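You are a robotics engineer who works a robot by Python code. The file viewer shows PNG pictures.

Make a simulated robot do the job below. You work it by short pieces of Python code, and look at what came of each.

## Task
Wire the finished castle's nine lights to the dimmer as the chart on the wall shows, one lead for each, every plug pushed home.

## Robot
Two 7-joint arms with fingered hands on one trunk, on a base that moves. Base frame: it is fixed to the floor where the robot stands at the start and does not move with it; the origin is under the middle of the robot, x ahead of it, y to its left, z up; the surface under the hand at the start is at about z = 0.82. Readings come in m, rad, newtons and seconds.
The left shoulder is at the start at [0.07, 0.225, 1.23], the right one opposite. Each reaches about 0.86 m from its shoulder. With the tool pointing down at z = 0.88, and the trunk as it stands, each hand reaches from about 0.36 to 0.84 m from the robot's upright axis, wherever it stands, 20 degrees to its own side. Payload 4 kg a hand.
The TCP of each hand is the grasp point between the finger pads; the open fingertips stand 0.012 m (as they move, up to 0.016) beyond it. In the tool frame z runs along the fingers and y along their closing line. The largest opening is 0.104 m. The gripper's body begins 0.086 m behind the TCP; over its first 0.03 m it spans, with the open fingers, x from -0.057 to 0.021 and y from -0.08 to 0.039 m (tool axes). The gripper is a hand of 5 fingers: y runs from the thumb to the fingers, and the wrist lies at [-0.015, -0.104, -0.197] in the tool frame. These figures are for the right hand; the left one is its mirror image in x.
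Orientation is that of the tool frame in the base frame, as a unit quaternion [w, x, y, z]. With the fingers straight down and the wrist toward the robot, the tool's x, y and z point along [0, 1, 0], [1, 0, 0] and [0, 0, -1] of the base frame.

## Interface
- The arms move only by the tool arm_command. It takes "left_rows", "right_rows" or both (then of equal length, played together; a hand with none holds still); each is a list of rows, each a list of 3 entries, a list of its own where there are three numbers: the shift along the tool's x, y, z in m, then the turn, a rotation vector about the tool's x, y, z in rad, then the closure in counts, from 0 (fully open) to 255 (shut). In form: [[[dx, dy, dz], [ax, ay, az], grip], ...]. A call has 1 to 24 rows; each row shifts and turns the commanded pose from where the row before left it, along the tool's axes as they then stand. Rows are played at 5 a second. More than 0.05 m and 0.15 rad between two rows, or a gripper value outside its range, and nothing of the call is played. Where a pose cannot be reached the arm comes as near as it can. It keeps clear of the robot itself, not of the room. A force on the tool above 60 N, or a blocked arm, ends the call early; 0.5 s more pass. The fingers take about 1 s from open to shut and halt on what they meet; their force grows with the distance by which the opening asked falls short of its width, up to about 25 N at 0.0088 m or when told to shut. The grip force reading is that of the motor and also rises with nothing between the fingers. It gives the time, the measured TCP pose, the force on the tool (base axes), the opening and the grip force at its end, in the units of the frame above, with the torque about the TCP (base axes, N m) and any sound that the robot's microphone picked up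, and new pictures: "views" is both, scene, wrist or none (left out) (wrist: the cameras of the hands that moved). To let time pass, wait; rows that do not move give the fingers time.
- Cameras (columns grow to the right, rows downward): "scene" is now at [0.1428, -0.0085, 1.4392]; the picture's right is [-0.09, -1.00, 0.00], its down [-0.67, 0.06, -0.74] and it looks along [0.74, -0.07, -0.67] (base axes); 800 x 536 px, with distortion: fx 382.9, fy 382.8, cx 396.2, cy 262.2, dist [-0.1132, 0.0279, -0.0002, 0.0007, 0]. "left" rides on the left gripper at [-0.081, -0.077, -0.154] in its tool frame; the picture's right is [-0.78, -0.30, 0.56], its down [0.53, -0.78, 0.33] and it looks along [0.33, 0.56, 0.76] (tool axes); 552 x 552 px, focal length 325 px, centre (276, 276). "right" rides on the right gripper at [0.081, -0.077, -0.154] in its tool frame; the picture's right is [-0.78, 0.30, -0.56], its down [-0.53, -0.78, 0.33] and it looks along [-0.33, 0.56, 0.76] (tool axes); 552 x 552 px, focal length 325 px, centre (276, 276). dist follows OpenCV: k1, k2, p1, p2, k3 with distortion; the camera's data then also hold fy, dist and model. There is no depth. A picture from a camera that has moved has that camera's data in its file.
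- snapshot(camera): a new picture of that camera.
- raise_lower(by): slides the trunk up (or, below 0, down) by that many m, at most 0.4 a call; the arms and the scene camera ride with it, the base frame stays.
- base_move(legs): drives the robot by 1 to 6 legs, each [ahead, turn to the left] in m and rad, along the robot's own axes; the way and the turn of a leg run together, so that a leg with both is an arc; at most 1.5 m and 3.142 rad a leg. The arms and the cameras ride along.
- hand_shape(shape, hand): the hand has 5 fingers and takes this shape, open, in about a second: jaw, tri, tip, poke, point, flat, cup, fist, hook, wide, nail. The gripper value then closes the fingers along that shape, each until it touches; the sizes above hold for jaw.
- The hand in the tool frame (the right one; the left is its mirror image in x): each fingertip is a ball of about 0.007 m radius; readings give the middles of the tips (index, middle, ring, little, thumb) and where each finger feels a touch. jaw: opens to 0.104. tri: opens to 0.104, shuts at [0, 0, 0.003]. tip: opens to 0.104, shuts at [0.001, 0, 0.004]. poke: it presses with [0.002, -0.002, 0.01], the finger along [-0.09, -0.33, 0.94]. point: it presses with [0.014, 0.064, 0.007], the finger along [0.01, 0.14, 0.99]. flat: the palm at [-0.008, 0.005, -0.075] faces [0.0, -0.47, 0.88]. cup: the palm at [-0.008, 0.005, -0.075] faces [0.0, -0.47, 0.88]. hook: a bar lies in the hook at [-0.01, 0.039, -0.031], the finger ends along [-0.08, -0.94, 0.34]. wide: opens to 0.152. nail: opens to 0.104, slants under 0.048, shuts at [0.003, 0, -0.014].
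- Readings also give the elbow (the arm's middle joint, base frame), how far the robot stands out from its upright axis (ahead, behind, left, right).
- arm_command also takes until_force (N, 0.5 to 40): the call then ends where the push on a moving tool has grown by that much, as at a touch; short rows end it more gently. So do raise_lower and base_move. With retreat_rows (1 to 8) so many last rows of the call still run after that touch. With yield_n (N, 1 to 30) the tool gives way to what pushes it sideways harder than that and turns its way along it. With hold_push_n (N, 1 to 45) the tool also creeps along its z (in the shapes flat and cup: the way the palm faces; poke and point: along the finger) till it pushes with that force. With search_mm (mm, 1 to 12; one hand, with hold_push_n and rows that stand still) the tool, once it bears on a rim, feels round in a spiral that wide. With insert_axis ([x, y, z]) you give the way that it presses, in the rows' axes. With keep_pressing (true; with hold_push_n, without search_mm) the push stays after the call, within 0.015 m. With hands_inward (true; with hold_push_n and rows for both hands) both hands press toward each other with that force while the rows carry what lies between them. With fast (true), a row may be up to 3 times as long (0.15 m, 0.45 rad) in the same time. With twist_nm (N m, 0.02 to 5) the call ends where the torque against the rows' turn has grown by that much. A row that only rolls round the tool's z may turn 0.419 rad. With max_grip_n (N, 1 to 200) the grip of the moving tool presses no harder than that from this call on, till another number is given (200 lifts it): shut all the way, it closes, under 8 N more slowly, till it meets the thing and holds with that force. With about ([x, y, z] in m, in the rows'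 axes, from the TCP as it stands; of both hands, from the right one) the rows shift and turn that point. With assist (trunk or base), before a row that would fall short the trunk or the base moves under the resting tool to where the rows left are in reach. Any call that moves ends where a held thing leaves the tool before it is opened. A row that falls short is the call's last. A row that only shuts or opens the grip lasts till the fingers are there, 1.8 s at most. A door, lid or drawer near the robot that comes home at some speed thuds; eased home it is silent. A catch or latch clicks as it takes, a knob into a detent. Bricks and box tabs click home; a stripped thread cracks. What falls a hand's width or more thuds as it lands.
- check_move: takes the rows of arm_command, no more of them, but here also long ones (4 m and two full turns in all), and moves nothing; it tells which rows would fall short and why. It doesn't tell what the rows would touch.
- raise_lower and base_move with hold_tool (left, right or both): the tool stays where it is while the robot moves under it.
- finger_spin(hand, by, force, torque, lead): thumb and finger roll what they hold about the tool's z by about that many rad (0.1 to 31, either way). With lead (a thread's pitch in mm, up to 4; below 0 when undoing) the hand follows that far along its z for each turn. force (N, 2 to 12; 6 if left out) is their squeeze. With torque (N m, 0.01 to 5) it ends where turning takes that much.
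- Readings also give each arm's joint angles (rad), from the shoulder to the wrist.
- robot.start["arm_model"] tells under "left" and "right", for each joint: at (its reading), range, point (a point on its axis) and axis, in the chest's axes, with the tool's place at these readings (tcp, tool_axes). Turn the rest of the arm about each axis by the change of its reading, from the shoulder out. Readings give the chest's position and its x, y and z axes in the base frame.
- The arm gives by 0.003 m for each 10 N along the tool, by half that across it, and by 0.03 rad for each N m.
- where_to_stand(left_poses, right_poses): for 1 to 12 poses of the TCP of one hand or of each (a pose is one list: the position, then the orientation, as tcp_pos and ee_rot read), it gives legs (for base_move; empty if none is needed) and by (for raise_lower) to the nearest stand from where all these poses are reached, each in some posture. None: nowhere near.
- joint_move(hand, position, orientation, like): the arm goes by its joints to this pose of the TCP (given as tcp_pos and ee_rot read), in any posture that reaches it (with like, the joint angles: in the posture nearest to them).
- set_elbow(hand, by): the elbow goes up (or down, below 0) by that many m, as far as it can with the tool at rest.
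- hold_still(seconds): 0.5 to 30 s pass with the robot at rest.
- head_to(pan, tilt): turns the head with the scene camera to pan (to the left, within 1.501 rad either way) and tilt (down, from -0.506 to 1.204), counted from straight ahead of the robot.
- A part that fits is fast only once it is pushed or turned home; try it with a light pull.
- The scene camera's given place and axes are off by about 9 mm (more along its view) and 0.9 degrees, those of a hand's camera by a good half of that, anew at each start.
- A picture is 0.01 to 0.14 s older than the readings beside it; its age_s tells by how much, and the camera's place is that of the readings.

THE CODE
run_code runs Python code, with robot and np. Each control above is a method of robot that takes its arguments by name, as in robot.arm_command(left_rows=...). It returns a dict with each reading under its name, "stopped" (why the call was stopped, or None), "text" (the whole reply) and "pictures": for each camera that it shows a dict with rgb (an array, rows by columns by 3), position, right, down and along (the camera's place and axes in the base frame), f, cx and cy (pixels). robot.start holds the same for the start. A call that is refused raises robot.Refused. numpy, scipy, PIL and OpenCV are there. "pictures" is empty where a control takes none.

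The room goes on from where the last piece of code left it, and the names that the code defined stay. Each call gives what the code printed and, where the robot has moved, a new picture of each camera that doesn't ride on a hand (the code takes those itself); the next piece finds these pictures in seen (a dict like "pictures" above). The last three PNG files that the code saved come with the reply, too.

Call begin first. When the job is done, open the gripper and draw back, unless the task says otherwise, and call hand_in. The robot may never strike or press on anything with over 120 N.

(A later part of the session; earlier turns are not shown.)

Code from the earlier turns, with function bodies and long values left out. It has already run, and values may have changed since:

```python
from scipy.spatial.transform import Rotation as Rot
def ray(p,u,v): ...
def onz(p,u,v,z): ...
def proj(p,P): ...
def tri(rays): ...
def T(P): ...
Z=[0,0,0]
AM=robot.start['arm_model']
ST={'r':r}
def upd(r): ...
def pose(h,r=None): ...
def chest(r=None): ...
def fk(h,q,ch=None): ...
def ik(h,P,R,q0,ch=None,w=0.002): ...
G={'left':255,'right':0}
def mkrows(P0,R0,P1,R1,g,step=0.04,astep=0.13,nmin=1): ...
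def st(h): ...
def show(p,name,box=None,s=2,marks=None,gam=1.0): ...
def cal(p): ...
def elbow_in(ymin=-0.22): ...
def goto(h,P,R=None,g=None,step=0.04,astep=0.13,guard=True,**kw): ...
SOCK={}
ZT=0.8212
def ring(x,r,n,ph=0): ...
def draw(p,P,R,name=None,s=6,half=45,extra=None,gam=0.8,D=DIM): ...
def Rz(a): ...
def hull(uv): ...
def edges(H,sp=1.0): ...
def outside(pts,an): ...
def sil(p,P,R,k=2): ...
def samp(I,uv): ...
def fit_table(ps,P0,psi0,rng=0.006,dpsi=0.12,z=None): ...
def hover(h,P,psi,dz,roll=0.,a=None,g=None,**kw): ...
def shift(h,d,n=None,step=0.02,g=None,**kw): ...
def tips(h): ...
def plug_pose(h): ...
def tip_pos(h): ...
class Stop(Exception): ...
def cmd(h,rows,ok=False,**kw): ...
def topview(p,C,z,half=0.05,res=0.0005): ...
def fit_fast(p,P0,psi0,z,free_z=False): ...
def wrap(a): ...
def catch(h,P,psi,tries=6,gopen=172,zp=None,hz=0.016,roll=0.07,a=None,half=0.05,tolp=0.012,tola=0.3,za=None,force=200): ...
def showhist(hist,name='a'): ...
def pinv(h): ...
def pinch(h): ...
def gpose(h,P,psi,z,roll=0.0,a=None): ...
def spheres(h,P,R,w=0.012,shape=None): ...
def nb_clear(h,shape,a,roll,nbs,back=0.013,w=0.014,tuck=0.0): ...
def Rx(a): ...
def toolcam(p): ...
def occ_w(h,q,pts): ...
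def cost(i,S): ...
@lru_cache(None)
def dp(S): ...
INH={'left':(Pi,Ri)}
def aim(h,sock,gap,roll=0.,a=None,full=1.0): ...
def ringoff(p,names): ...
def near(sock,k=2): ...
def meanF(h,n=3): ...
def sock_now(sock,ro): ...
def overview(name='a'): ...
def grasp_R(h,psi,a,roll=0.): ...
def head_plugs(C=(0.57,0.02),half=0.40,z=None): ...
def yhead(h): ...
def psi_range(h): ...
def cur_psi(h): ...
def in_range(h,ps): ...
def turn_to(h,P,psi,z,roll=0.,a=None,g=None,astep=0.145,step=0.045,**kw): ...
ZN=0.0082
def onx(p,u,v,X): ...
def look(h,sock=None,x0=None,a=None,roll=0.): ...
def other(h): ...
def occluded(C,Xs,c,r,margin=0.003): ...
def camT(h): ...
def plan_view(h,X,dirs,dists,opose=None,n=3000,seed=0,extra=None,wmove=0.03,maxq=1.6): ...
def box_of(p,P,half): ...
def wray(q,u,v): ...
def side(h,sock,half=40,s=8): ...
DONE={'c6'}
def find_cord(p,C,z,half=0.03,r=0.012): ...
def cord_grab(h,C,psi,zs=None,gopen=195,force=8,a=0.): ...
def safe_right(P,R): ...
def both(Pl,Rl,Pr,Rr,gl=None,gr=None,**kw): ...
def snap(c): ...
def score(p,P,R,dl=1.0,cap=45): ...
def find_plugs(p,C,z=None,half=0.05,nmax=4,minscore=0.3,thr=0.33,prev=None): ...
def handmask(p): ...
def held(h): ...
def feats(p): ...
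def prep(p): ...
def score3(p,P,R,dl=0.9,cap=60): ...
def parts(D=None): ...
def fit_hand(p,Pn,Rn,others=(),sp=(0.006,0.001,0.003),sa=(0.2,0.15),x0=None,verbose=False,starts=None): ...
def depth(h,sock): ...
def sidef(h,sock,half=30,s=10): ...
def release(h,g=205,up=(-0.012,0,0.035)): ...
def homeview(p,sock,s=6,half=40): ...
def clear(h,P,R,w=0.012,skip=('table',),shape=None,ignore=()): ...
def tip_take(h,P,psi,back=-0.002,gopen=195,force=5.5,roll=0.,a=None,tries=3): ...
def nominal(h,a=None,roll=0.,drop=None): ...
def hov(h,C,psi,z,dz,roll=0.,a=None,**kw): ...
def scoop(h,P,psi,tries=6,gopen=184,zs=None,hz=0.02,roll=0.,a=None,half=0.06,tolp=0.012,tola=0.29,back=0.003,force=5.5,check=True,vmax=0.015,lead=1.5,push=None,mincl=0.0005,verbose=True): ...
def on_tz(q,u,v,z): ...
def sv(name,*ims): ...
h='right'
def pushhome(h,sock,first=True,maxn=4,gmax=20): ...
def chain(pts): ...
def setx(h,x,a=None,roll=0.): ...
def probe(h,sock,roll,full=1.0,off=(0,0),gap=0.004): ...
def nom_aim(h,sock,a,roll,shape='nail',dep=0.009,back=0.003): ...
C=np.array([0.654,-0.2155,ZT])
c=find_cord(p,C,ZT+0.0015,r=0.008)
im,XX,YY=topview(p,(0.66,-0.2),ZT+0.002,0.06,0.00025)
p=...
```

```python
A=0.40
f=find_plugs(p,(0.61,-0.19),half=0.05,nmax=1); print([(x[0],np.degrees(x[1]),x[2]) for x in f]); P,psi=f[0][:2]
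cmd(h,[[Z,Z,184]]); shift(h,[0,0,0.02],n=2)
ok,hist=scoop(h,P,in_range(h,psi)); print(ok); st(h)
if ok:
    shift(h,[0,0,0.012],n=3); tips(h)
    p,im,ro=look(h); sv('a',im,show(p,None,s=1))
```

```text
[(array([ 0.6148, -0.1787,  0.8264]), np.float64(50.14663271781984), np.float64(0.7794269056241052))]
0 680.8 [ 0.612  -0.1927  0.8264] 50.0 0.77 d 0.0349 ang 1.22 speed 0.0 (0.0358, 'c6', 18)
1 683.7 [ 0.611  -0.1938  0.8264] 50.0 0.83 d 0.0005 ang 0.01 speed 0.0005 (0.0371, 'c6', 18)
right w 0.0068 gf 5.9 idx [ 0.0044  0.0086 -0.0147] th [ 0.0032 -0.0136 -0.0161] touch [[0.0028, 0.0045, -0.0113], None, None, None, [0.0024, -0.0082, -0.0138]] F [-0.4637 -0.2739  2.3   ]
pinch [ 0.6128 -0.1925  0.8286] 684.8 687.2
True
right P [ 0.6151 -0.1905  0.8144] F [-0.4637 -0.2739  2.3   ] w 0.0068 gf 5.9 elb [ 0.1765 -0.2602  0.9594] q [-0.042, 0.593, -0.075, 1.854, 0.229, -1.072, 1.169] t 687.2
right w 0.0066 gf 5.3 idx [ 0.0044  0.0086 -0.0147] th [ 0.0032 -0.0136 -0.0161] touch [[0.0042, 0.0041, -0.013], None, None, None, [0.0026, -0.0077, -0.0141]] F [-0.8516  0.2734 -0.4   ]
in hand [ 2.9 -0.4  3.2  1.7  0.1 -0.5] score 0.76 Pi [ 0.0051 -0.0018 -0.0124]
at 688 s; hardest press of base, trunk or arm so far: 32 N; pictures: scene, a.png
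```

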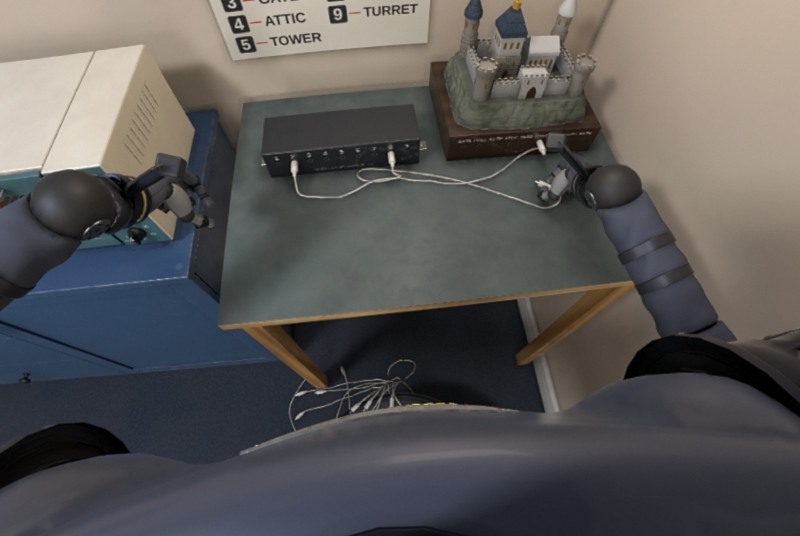

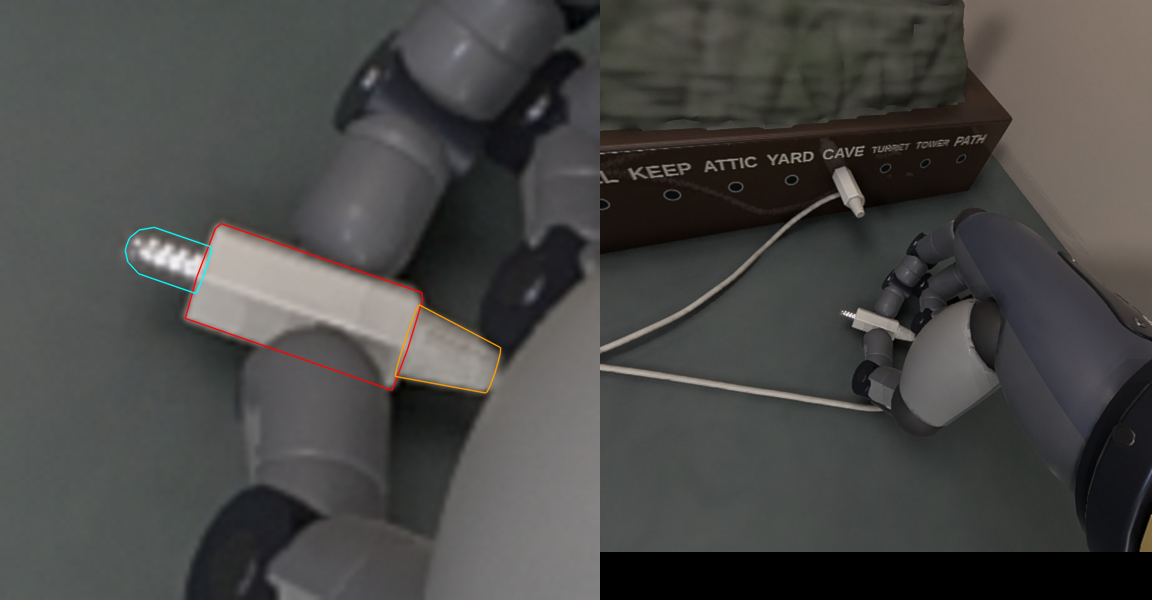

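```python
shift(h,[0,0,0.02],n=2)
goto(h,*aim(h,'c5',0.05,roll=-0.5,full=0.5),step=0.015); tips(h); st(h)
p,im,ro=look(h,'c5',x0=INH['rightx']); sv('a',im,show(p,None,s=1))
print(ringoff(p,['c4','c5','c7']),depth(h,'c5'))
for roll in (-0.4,-0.5,-0.6): print(clear(h,*aim(h,'c5',-0.009,roll=roll),0.007),clear(h,*aim(h,'c5',-0.009,roll=roll),0.007,skip=('table','base','c6')))
```

```text
right w 0.0066 gf 5.1 idx [ 0.0044  0.0086 -0.0147] th [ 0.0032 -0.0136 -0.0161] touch [[0.0033, 0.0044, -0.0138], None, None, None, [0.003, -0.0067, -0.0142]] F [ 0.2129 -0.0684  0.2   ]
right P [ 0.6355 -0.1749  0.8514] F [ 0.2129 -0.0684  0.2   ] w 0.0066 gf 5.1 elb [ 0.2545 -0.1267  0.921 ] q [0.225, 0.175, -0.384, 1.588, -0.988, -1.665, 1.852] t 695.0
in hand [ 3.1 -0.5  2.5  1.4  0.5  1.6] score 0.71 Pi [ 0.005  -0.0017 -0.0117]
{} [-48.3668   0.0745  -0.0932]
(0.0009, 'c6', 14) (0.0224, 'castle', 68)
(0.0034, 'c6', 14) (0.0137, 'rock', 68)
(0.0059, 'c6', 14) (0.0079, 'rock', 68)
at 695 s; hardest press of base, trunk or arm so far: 32 N; pictures: scene, a.png
```

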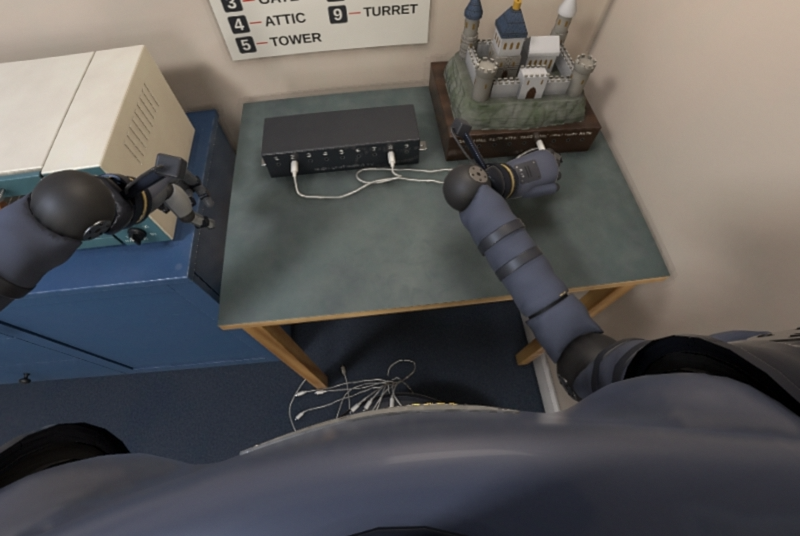

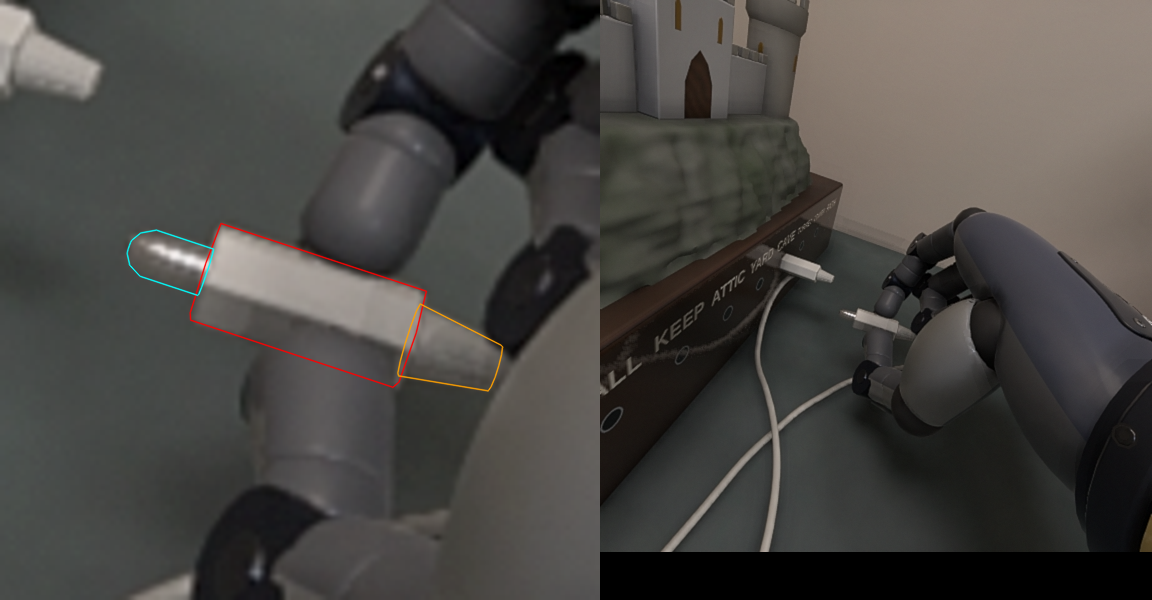

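```python
imr=show(p,None,(60,240,220,380),5,marks=proj(p,np.array([SOCK[k] for k in ('c3','c4','c5','c6','c7')])),gam=0.6); sv('b',imr)
d=probe(h,'c5',-0.55)
```

```text
aimed [-2.   1.1  0.4]
probe True [ 1.4 -0.6 -0.3] [-1.5 -0.7  0.9] 0.0054
at 703 s; hardest press of base, trunk or arm so far: 32 N; pictures: scene, b.png, a.png
```

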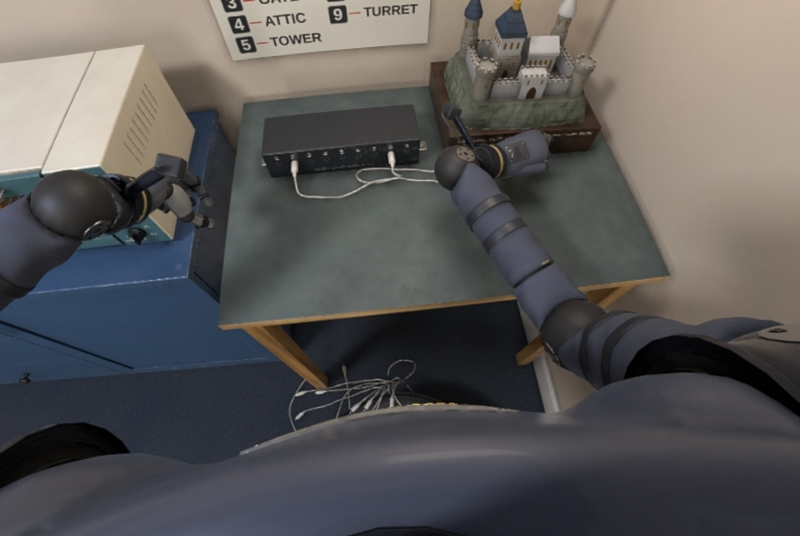

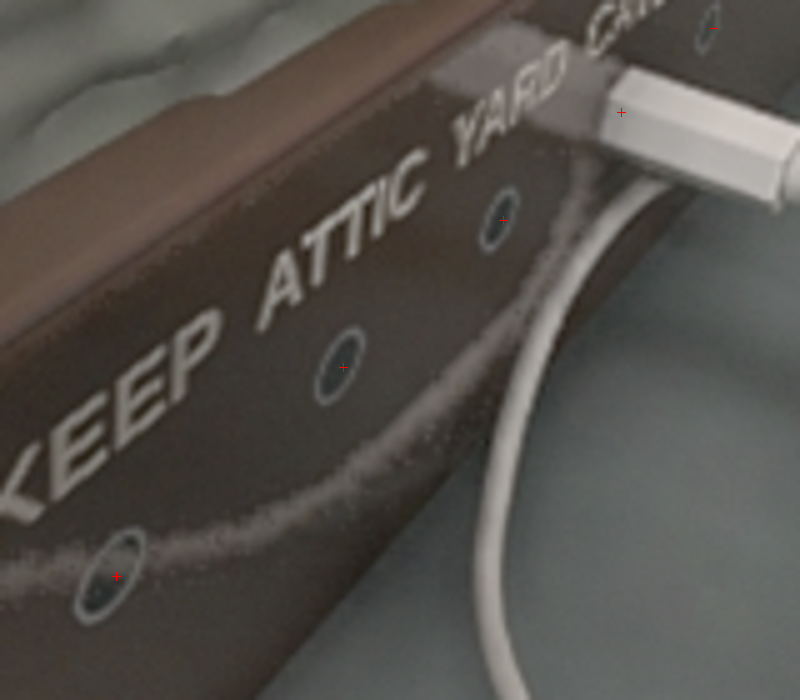

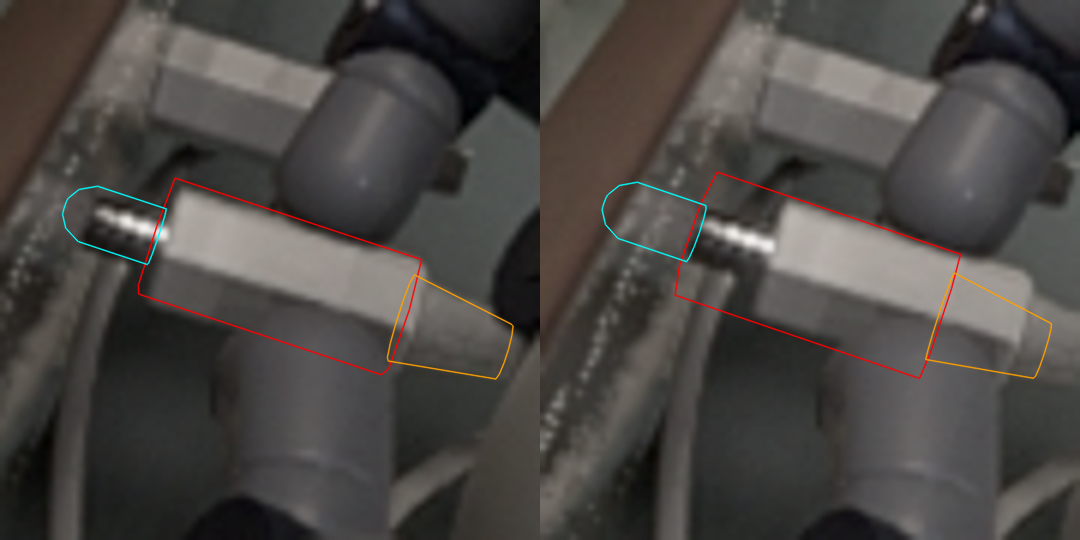

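```python
ok=pushhome(h,'c5',maxn=3); print(ok)
p=cal(snap(h)); q=toolcam(p); im=draw(q,*INH[h],s=6,half=45); sv('a',im,homeview(p,'c5',half=45))
```

```text
0 True None [-3.3 -0.9  1.3] [ 3.8 -1.9  0. ] 0.0045
1 False None [-8.3  0.4 -1.2] [ 5.7  0.7 -0. ] 0.0044
2 False snap [-7.6 -0.7 -1.7] [10.2  1.2 -0.9] 0.0045
True
at 712 s; hardest press of base, trunk or arm so far: 32 N; pictures: scene, a.png
```

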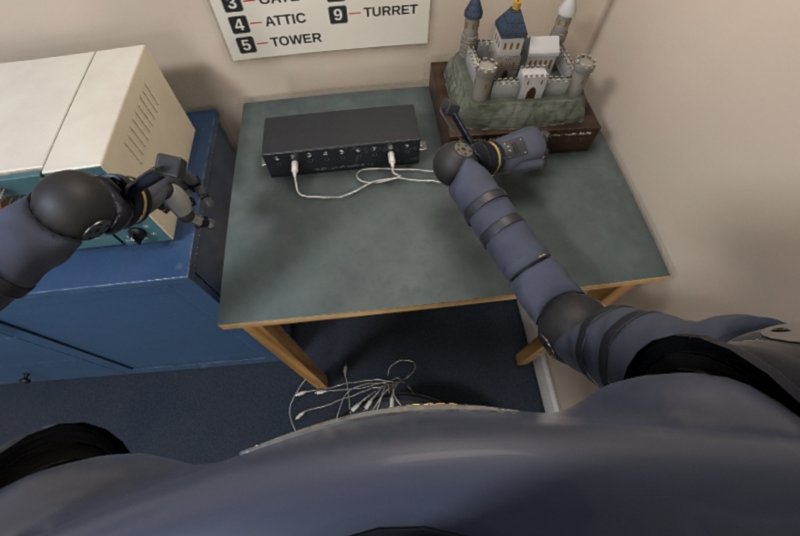

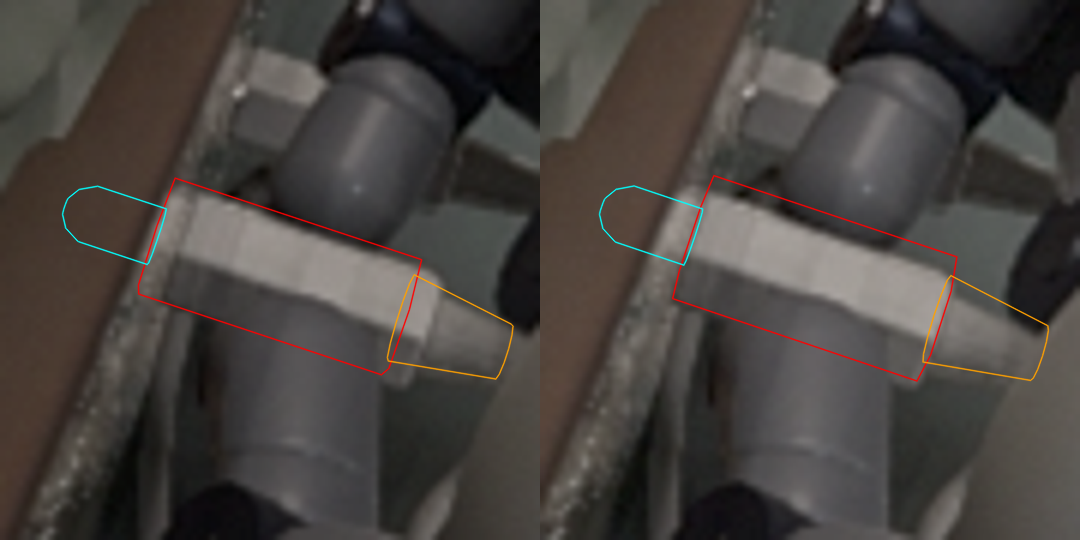

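```python
def release(h,g=208,dist=0.035):
    F=T(ST['r'][h+'_wrist_force']); b=float(np.clip(-F[0]*0.00035,0,0.005))
    P0,R0=pose(h); cmd(h,mkrows(P0,R0,P0-[b,0,0],R0,255)+[[Z,Z,g]],ok=True); tips(h)
    shift(h,-R0[:,2]*dist+[-0.005,0,0],n=3,ok=True)
release(h); DONE.add('c5')
p=cal(snap(h)); im=homeview(p,'c5')
goto(h,*gpose(h,(0.53,-0.17),0.3,0.97,0.2,0.3)); st(h)
r=upd(robot.head_to(pan=0.0,tilt=1.2)); ps=snap('scene'); sv('a',im); sv('b',show(ps,None,(150,280,550,460),3,gam=0.6))
print(ST['r']['text'])
```

```text
right w 0.0194 gf 0.0 idx [ 0.003   0.0162 -0.0125] th [ 0.0015 -0.0176 -0.0155] touch None F [ 0.92   -0.0605 -0.4   ]
right P [ 0.5296 -0.1664  0.9539] F [ 0.6844 -0.5015  0.    ] w 0.0196 gf 0.1 elb [ 0.2563 -0.0606  0.9188] q [0.234, -0.066, 0.264, 2.306, -0.424, -2.014, 0.88] t 720.4
clock: 721.5
left_tcp_pos: [0.6029, 0.3146, 0.9351]
left_ee_rot: [0.093, 0.693, 0.708, -0.093]
left_wrist_force: [-0.5, 0.4, -0.5]
left_torque: [0.05, -0.03, 0.01]
left_grip_width: 0.0254
left_grasp_force: 0.0
left_shape: tip
left_fingertips: [[0.0002, 0.0201, 0.0036], [0.0071, -0.0042, -0.048], [0.0246, -0.0068, -0.0552], [0.0356, -0.0084, -0.0625], [-0.0001, -0.0208, 0.0035]]
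left_joint angles: [0.555, 1.159, -0.817, 2.208, 0.684, -1.094, 1.23]
left_elbow: [0.3157, 0.6316, 1.118]
right_tcp_pos: [0.4985, -0.2454, 0.9541]
right_ee_rot: [-0.11, 0.982, 0.058, 0.139]
right_wrist_force: [-0.2, 0.9, 1.4]
right_torque: [-0.03, 0.01, -0.02]
right_grip_width: 0.0196
right_grasp_force: 0.0
right_shape: nail
right_fingertips: [[0.0027, 0.0174, -0.0138], [-0.0081, -0.004, -0.047], [-0.026, -0.0071, -0.0568], [-0.0364, -0.009, -0.0609], [0.0016, -0.0164, -0.0148]]
right_joint angles: [0.236, -0.066, 0.26, 2.304, -0.428, -2.014, 0.881]
right_elbow: [0.2441, -0.099, 0.9188]
trunk travel left (down, up): [-0.73, 0.21]
robot x, y, heading: [0.1015, 0.1304, -0.11]
stands out: [0.524, 0.27, 0.598, 0.395]
chest position: [0.0999, 0.1299, 1.2349]
chest axes: [[0.9936, -0.1132, -0.0001], [0.1132, 0.9936, 0.0001], [0.0001, -0.0001, 1.0]]
head pan, tilt: [0.0, 1.199]
hardest press of base, trunk or arm so far: 32 N
stops so far: 1
at 722 s; hardest press of base, trunk or arm so far: 32 N; pictures: scene, a.png, b.png
```

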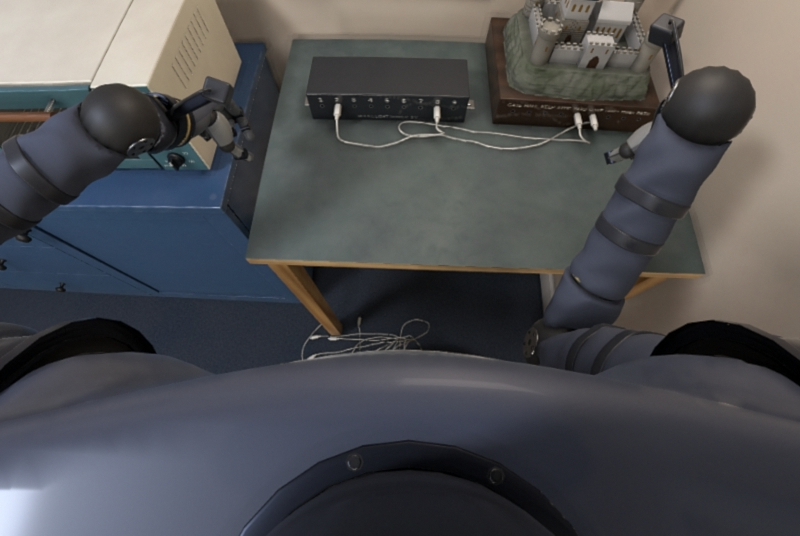

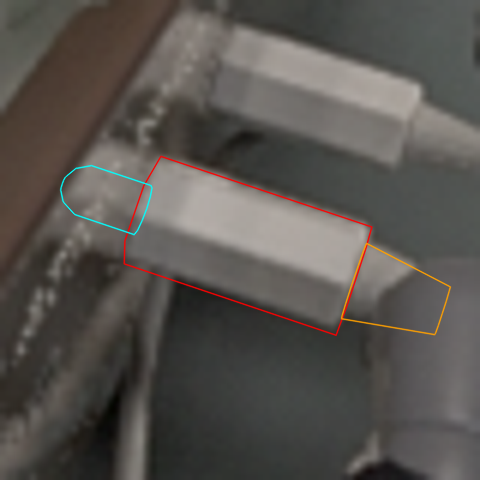

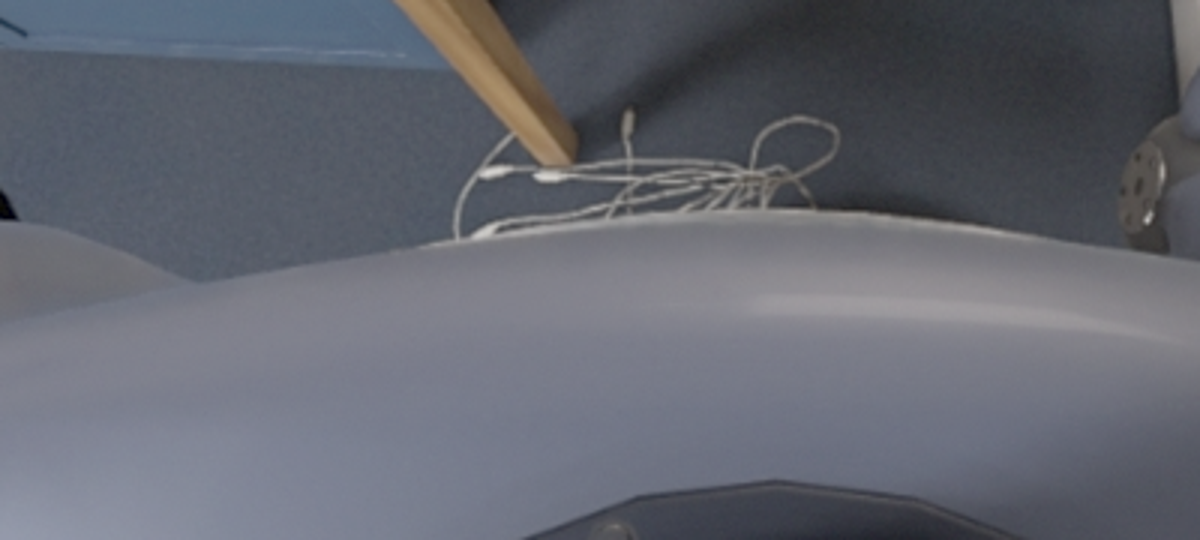

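```python
def lookpose(h,C,X,uv=(0,0),n=24,q0=None,verbose=False):
    q=camT(h); Ct=q['position']; Mt=np.stack([q['right'],q['down'],q['along']],1); dt=Mt@np.array([uv[0],uv[1],1]); dt/=np.linalg.norm(dt)
    d=np.array(X,float)-C; d/=np.linalg.norm(d); P0,R0=pose(h); a=R0@dt; ax=np.cross(a,d); R1=Rot.from_rotvec(ax/np.linalg.norm(ax)*np.arctan2(np.linalg.norm(ax),a@d)).as_matrix()@R0
    q0=np.array(ST['r'][h+'_joint angles']) if q0 is None else q0; rg=np.array(AM[h]['range']); out=[]
    for s in np.linspace(-1.6,1.6,n):
        R=Rot.from_rotvec(d*s).as_matrix()@R1; P=C-R@Ct; qq,e=ik(h,P,R,q0); m=min((qq-rg[:,0]).min(),(rg[:,1]-qq).min())
        cl=clear(h,P,R,0.03,skip=())
        if e<0.002 and m>0.08 and cl[0]>0.03: out.append((np.linalg.norm(qq-q0)+0.3*abs(s),P,R,qq,cl))
    out.sort(key=lambda t:t[0])
    if not out: return None
    if verbose: print(out[0][1],out[0][3].round(2),out[0][4],fk(h,out[0][3])[2][3])
    return out[0][1:3]
print(AM['left']['range']); print(AM['left']['point'])
v=lookpose('left',np.array([0.36,0.50,0.92]),(0.33,0.2,0.1),uv=(0.2,-0.2),verbose=True); print(v)
```

```text
[[-1.15192, 2.96706], [-0.40143, 2.56563], [-2.56563, 2.56563], [0.03491, 2.51327], [-2.86234, 2.86234], [-2.00713, 2.00713], [-3.00197, 3.00197]]
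[[0.0698, 0.1549, 0.0001], [0.0698, 0.2249, 0.0001], [0.1343, 0.2905, -0.0366], [0.2995, 0.4347, -0.1118], [0.333, 0.3643, -0.0474], [0.363, 0.205, 0.0874], [0.3961, 0.205, 0.0435]]
[0.2806 0.4564 0.7647] [ 0.11  1.5  -1.15  1.99  1.54 -0.52  1.14] (0.1203, 'table', 11) [0.1395 0.6992 1.1944]
(array([0.2806, 0.4564, 0.7647]), array([[-0.8024,  0.4725, -0.3646],
       [ 0.5482,  0.3419, -0.7632],
       [-0.236 , -0.8123, -0.5334]]))
at 722 s; hardest press of base, trunk or arm so far: 32 N; pictures: none, as the robot has not moved
```

```python
goto('left',[0.30,0.46,0.92],v[1],guard=False,step=0.045); goto('left',v[0]+[0,0,0.04],v[1],guard=False); st('left')
pl=cal(snap('left')); sv('a',show(pl,None,s=2,gam=0.7))
```

```text
left P [0.2812 0.4555 0.8064] F [-0.2813 -0.1446 -0.7   ] w 0.0254 gf 0.0 elb [0.1344 0.7023 1.2338] q [0.138, 1.614, -1.141, 2.105, 1.573, -0.531, 1.166] t 729.2
at 729 s; hardest press of base, trunk or arm so far: 32 N; pictures: scene, a.png
```

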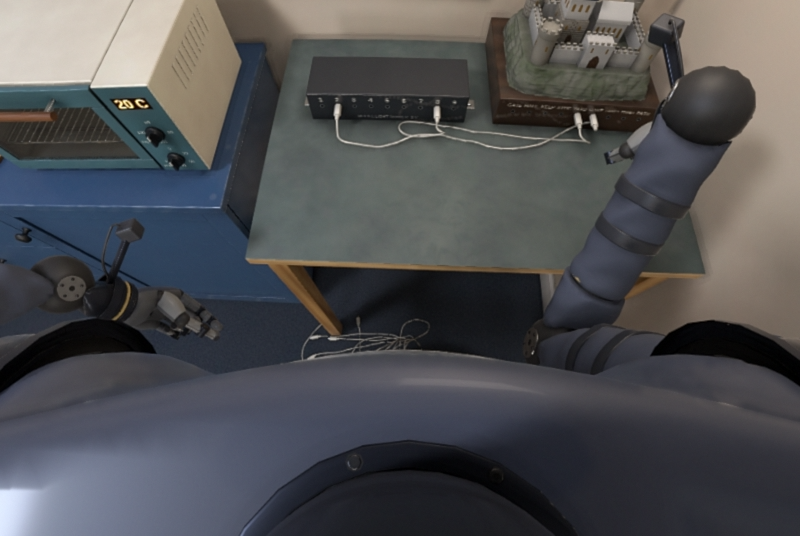

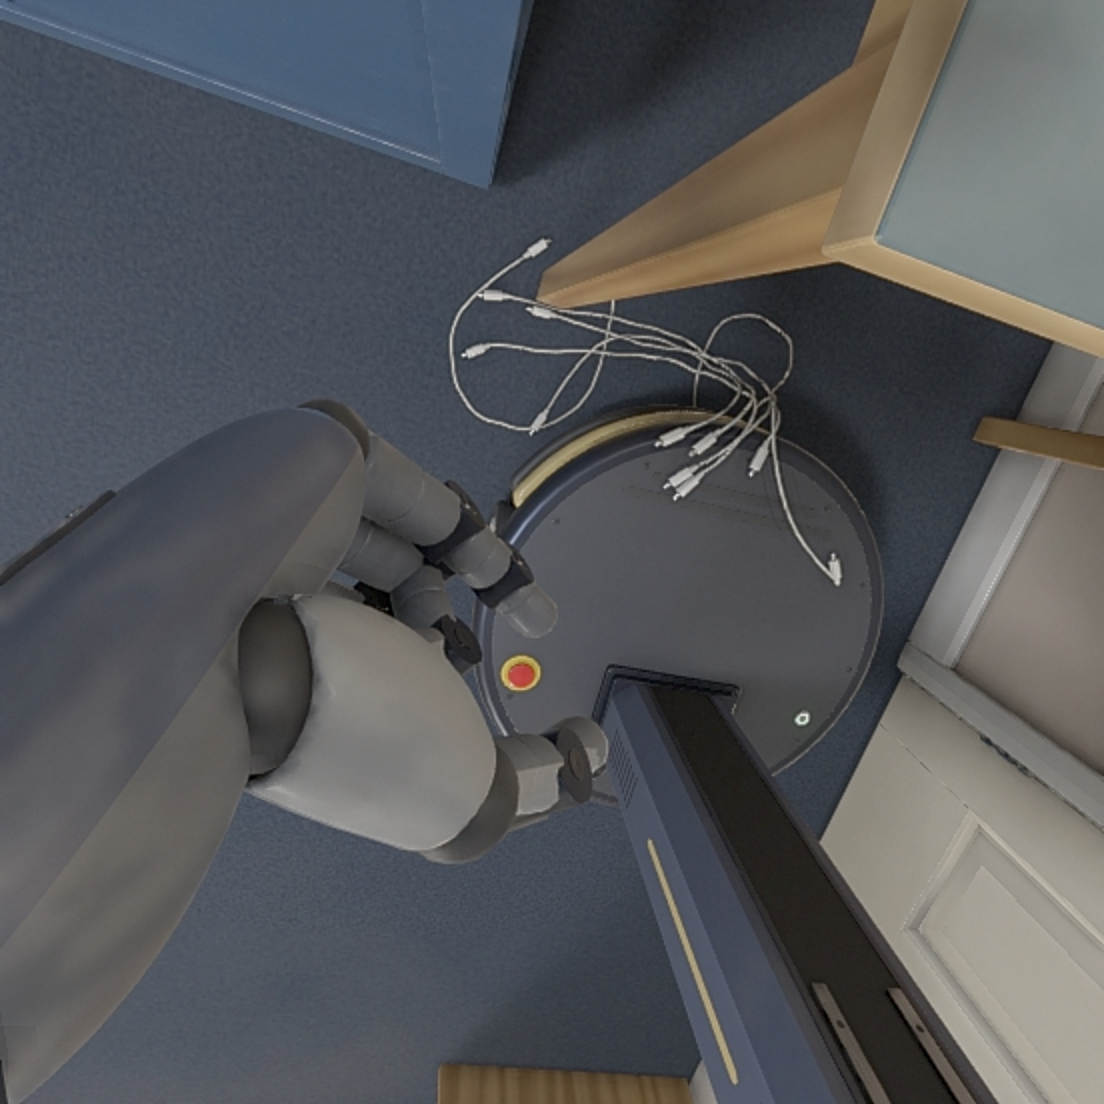

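```python
pl1=pl
v=lookpose('left',np.array([0.27,0.50,0.70]),(0.36,0.15,0.15),uv=(0.2,-0.25),verbose=True)
goto('left',v[0],v[1],guard=False); st('left')
pl2=cal(snap('left')); sv('a',show(pl2,None,s=2,gam=0.7))
for u in [(220,533),(345,538)]:
    print([onz(pl1,*u,z).round(2) for z in (0,0.45,0.75)])
```

```text
[0.2514 0.3523 0.5992] [-0.28  0.91 -1.01  1.51  2.01 -0.17  1.44] (0.1672, 'table', 68) [0.0793 0.6182 1.0238]
left P [0.2501 0.3537 0.5996] F [-0.1977 -0.0305 -0.3   ] w 0.0254 gf 0.0 elb [0.0799 0.6201 1.023 ] q [-0.284, 0.909, -1.018, 1.506, 2.047, -0.169, 1.407] t 735.0
[array([-1.08,  0.18,  0.  ]), array([-0.41,  0.33,  0.45]), array([0.04, 0.43, 0.75])]
[array([-1.06, -0.39,  0.  ]), array([-0.4 ,  0.03,  0.45]), array([0.05, 0.3 , 0.75])]
at 735 s; hardest press of base, trunk or arm so far: 32 N; pictures: scene, a.png
```

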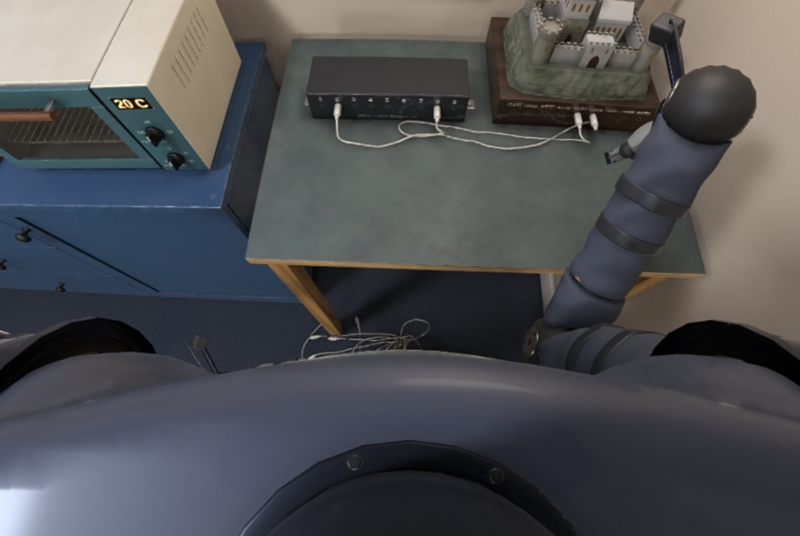

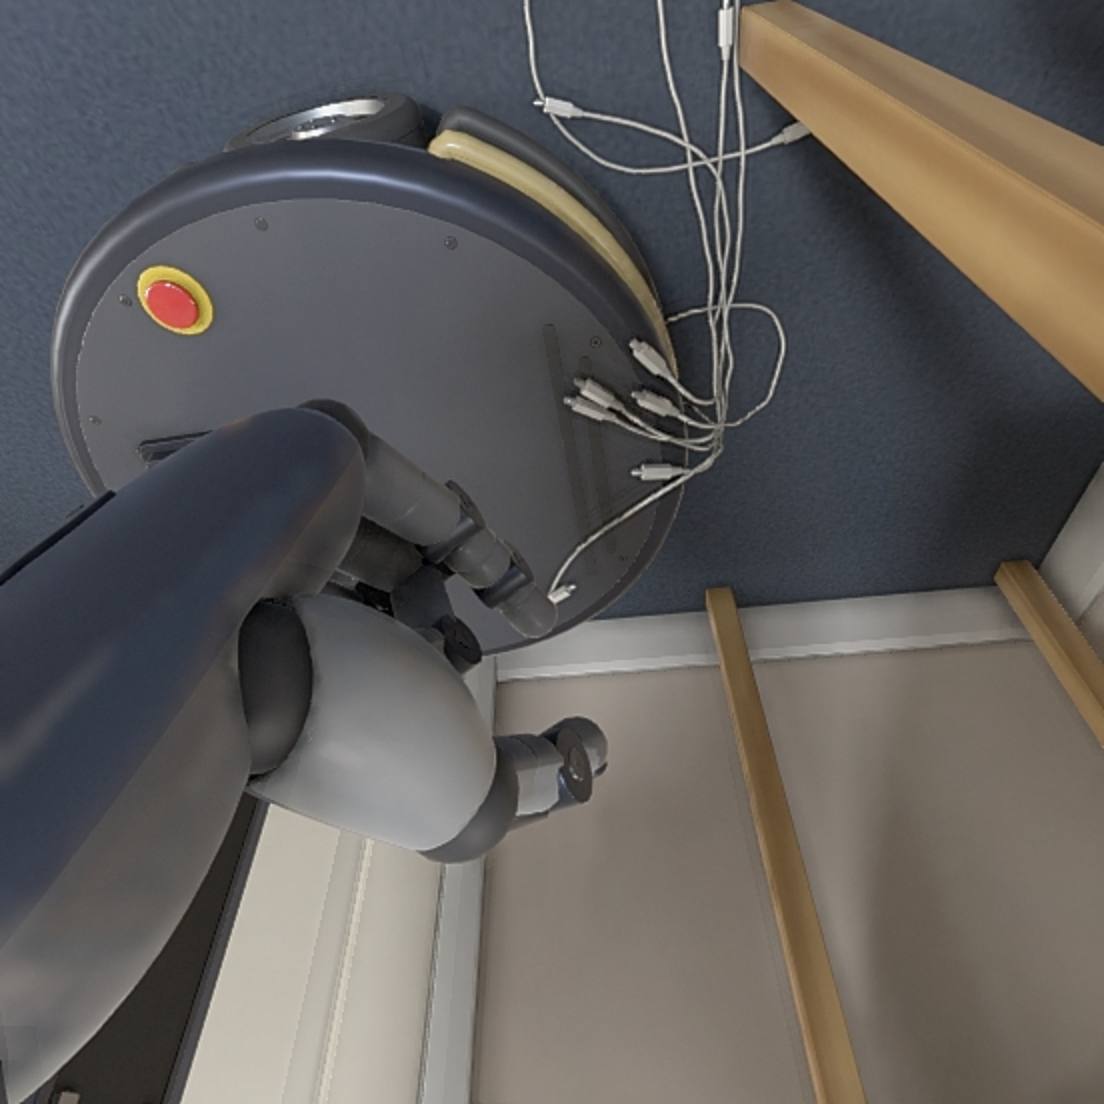

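```python
prs={'estop':((521,674),(174,304)),'pA':((672,436),(650,358)),'pB':((704,444),(657,404)),'pC':((682,478),(596,391)),'pD':((686,489),(588,408)),'pE':((760,458),(657,472)),'pF':((835,567),(561,594)),
 'fl1':((541,421),(558,107)),'fl2':((540,312),(726,28)),'loop':((792,355),(783,345)),'bundle':((752,395),(718,420)),'screw':((556,521),(450,242)),'leg':((537,300),(742,65))}
for k,(a_,b_) in prs.items():
    X,e=tri([ray(pl1,a_[0]/2,a_[1]/2),ray(pl2,b_[0]/2,b_[1]/2)]); print(k,X.round(3),np.round(e,4), 'r',np.linalg.norm(X[:2]-chest()[0][:2]).round(3))
```

```text
estop [-0.006  0.335  0.268] [0.0016 0.0016] r 0.209
pA [0.315 0.247 0.256] [0.0002 0.0002] r 0.259
pB [0.318 0.214 0.267] [0.0006 0.0006] r 0.25
pC [0.272 0.214 0.24 ] [0.0008 0.0008] r 0.206
pD [0.265 0.214 0.264] [0.001 0.001] r 0.199
pE [0.32  0.138 0.256] [0.0003 0.0003] r 0.241
pF [ 0.219 -0.008  0.26 ] [0.0004 0.0004] r 0.206
fl1 [ 0.261  0.348 -0.064] [0.0013 0.0013] r 0.274
fl2 [ 0.411  0.399 -0.005] [0.0002 0.0002] r 0.42
loop [0.466 0.094 0.067] [0.0389 0.0389] r 0.391
bundle [0.383 0.148 0.202] [0.0025 0.0025] r 0.304
screw [0.184 0.342 0.239] [0.0004 0.0004] r 0.224
leg [0.41  0.405 0.104] [0.0154 0.0154] r 0.422
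at 735 s; hardest press of base, trunk or arm so far: 32 N; pictures: none, as the robot has not moved
```

```python
def chk(h,P,R):
    P0,R0=pose(h); rows=mkrows(P0,R0,P,R,G[h],0.3,0.6); r=robot.check_move(**{h+'_rows':rows}); return r['text']
for X,psi in [((0.32,0.138),np.pi),((0.27,0.214),np.pi*0.85)]:
  for z in (0.253,0.28):
    print(X,z,chk('left',*gpose('left',X,in_range('left',psi),z,0,0.0)))
print(chk('right',*gpose('right',(0.22,-0.008),np.pi,0.253,0,0.0)))
```

```text
(0.32, 0.138) 0.253 left hand would fall short: row 3, 4, 5 (row 3: the arm is stretched; short by 0.013 m and 0.087 rad; no clear posture reaches the last pose from here; it does with the base -0.1 m ahead and 0.0 to the left and the trunk moved by -0.3; with assist the robot looks for a place from which the rows are in reach)
left fingertips at the last pose, as now bent (base frame): [[0.335, 0.067, 0.252], [0.347, 0.089, 0.304], [0.364, 0.09, 0.311], [0.375, 0.089, 0.318], [0.342, 0.107, 0.253]]
(0.32, 0.138) 0.28 left hand would fall short: row 4, 5 (row 4: the arm is stretched; short by 0.073 m and 0.506 rad; the last pose is in reach with the trunk moved by -0.25 m; with assist the robot looks for a place from which the rows are in reach)
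left fingertips at the last pose, as now bent (base frame): [[0.335, 0.067, 0.279], [0.347, 0.089, 0.331], [0.364, 0.09, 0.338], [0.375, 0.089, 0.345], [0.342, 0.107, 0.28]]
(0.27, 0.214) 0.253 left hand would fall short: row 3, 4 (row 3: the arm is stretched; short by 0.057 m and 0.332 rad; no clear posture reaches the last pose from here; it does with the base -0.1 m ahead and 0.0 to the left and the trunk moved by -0.3; with assist the robot looks for a place from which the rows are in reach)
left fingertips at the last pose, as now bent (base frame): [[0.289, 0.153, 0.252], [0.309, 0.168, 0.304], [0.325, 0.161, 0.311], [0.334, 0.155, 0.318], [0.313, 0.187, 0.253]]
(0.27, 0.214) 0.28 left hand would fall short: row 3, 4 (row 3: the arm is stretched; short by 0.037 m and 0.227 rad; the last pose is in reach with the trunk moved by -0.2 m; with assist the robot looks for a place from which the rows are in reach)
left fingertips at the last pose, as now bent (base frame): [[0.289, 0.153, 0.279], [0.309, 0.168, 0.331], [0.325, 0.16, 0.338], [0.334, 0.155, 0.345], [0.313, 0.186, 0.28]]
right hand would fall short: row 4, 5 (row 4: the arm is stretched; short by 0.035 m and 0.122 rad; no clear posture reaches the last pose from here; it does with the base -0.2 m ahead and 0.0 to the left and the trunk moved by -0.3; with assist the robot looks for a place from which the rows are in reach)
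right fingertips at the last pose, as now bent (base frame): [[0.22, -0.027, 0.254], [0.228, -0.049, 0.287], [0.244, -0.055, 0.296], [0.255, -0.059, 0.301], [0.216, -0.061, 0.255]]
at 739 s; hardest press of base, trunk or arm so far: 32 N; pictures: scene
```

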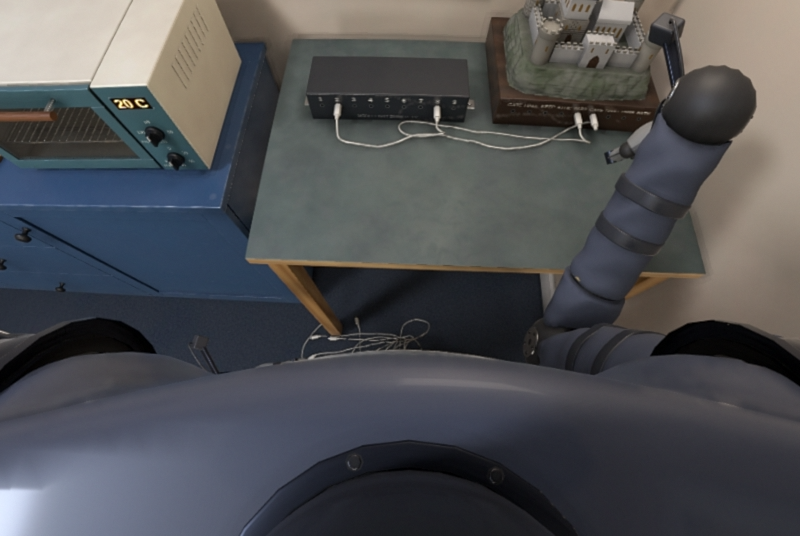

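```python
def base_now():
    x,y,a=ST['r']['robot x, y, heading']; return np.r_[T([x,y,0])[:2],a+0.153]
print(base_now())
v=lookpose('left',np.array([0.36,0.48,0.70]),(0.40,0.2,0.1),uv=(0.2,-0.1),verbose=True)
goto('left',v[0],v[1],guard=False)
r=upd(robot.base_move(legs=[[-0.12,0]])); print(r['stopped'],r.get('heard'),r['clock'],base_now())
pl=cal(snap('left')); sv('a',show(pl,None,s=2,gam=0.7))
```

```text
[0.0804 0.1443 0.043 ]
[0.3094 0.4005 0.5469] [ 0.01  0.84 -1.15  1.25  1.63 -0.24  1.12] (0.0849, 'table', 69) [0.1402 0.6055 1.0014]
None None 745.9 [-0.0411  0.1405  0.038 ]
at 746 s; hardest press of base, trunk or arm so far: 32 N; pictures: scene, a.png
```

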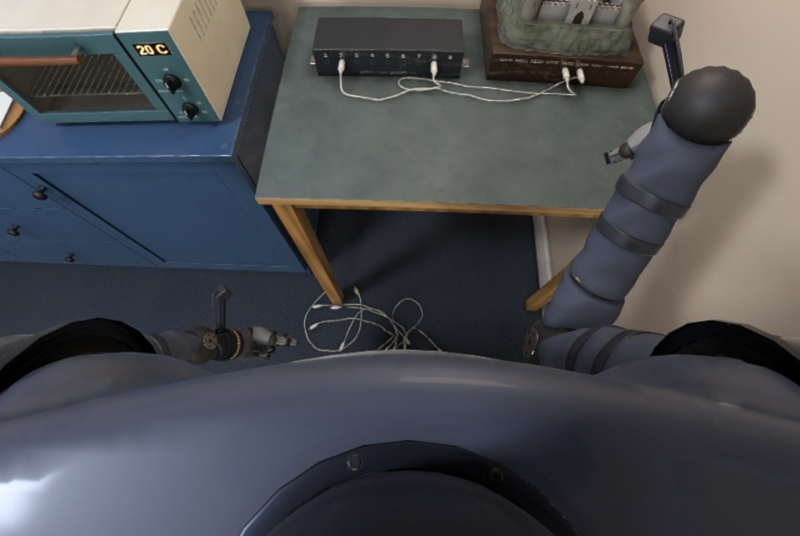

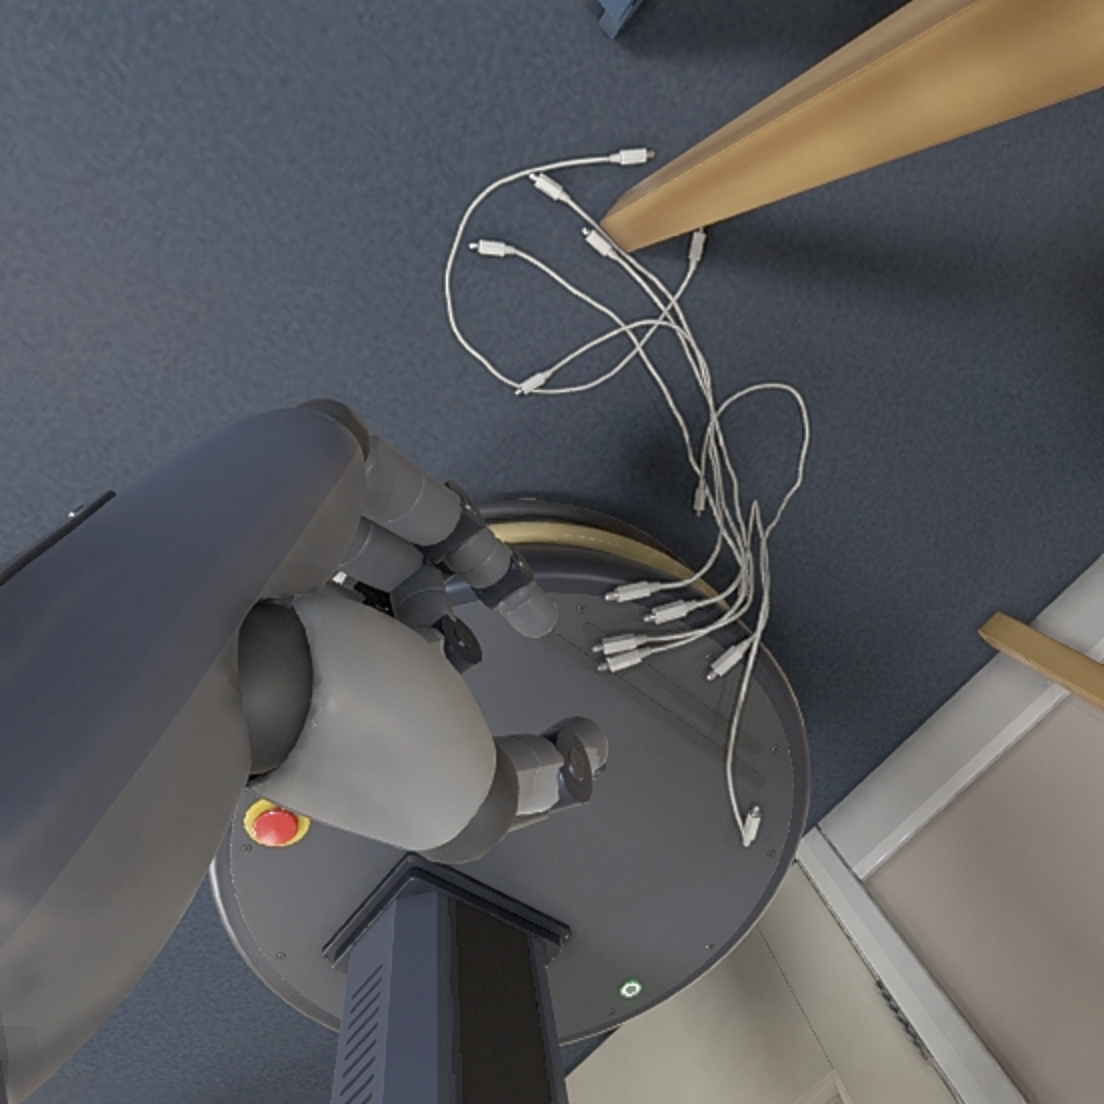

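```python
for u in [(602,222),(628,252),(980,632),(1000,614),(490,246),(548,187),(598,240),(633,156),(697,245),(532,382),(700,497)]: print(u,onz(pl,u[0]/2,u[1]/2,0.0 if u[0] in (602,628,980,1000) else 0.005).round(3))
st('right'); h='right'; q0=np.array(ST['r']['right_joint angles']); P0,R0=pose(h)
for d,rv in [((0,0,0.15),(0,0,0)),((0,0.05,0.2),(0.6,0,0)),((-0.03,0.1,0.2),(0.9,0,0)),((-0.03,0.12,0.25),(1.2,0,0)),((0,0.1,0.25),(0.9,-0.3,0))]:
    R=Rot.from_rotvec(rv).as_matrix()@R0; q,e=ik(h,P0+d,R,q0); pts=fk(h,q)[2]; c,r_=spheres(h,P0+d,R,0.02)
    print(d,rv,q.round(2),round(e,4),'elb',pts[3].round(2),'wr',pts[5].round(2),'maxX',(c[:,0]+r_).max().round(3),'minY',(c[:,1]-r_).min().round(3),'minz',(c[:,2]-r_).min().round(2))
```

```text
(602, 222) [0.426 0.41  0.   ]
(628, 252) [0.425 0.371 0.   ]
(980, 632) [ 0.428 -0.335  0.   ]
(1000, 614) [ 0.464 -0.336  0.   ]
(490, 246) [0.332 0.477 0.005]
(548, 187) [0.409 0.47  0.005]
(598, 240) [0.41  0.402 0.005]
(633, 156) [0.487 0.428 0.005]
(697, 245) [0.478 0.323 0.005]
(532, 382) [0.263 0.361 0.005]
(700, 497) [0.297 0.126 0.005]
right P [ 0.4108 -0.1723  0.9545] F [-0.593  -0.0914 -0.9   ] w 0.0196 gf 0.1 elb [ 0.1328 -0.0639  0.917 ] q [0.236, -0.066, 0.26, 2.304, -0.428, -2.014, 0.881] t 745.9
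(0, 0, 0.15) (0, 0, 0) [ 0.84 -0.39  0.47  2.31 -1.08 -2.    0.22] 0.0236 elb [0.28 0.04 1.04] wr [ 0.33 -0.13  1.29] maxX 0.455 minY -0.239 minz 1.11
(0, 0.05, 0.2) (0.6, 0, 0) [ 0.59 -0.39  0.46  2.48 -0.4  -2.    0.86] 0.1301 elb [0.22 0.04 0.99] wr [ 0.28 -0.13  1.24] maxX 0.455 minY -0.248 minz 1.13
(-0.03, 0.1, 0.2) (0.9, 0, 0) [ 0.52  0.79  0.21  2.33  1.54 -2.    2.47] 0.0001 elb [ 0.18 -0.31  1.04] wr [ 0.29 -0.2   1.31] maxX 0.425 minY -0.25 minz 1.12
(-0.03, 0.12, 0.25) (1.2, 0, 0) [ 0.58  0.61  0.34  2.29  1.64 -2.    2.6 ] 0.0001 elb [ 0.21 -0.27  1.02] wr [ 0.29 -0.23  1.32] maxX 0.425 minY -0.271 minz 1.15
(0, 0.1, 0.25) (0.9, -0.3, 0) [ 0.63  0.69  0.23  2.39  1.31 -2.    2.46] 0.0001 elb [ 0.21 -0.29  1.04] wr [ 0.27 -0.19  1.33] maxX 0.429 minY -0.237 minz 1.17
at 746 s; hardest press of base, trunk or arm so far: 32 N; pictures: none, as the robot has not moved
```

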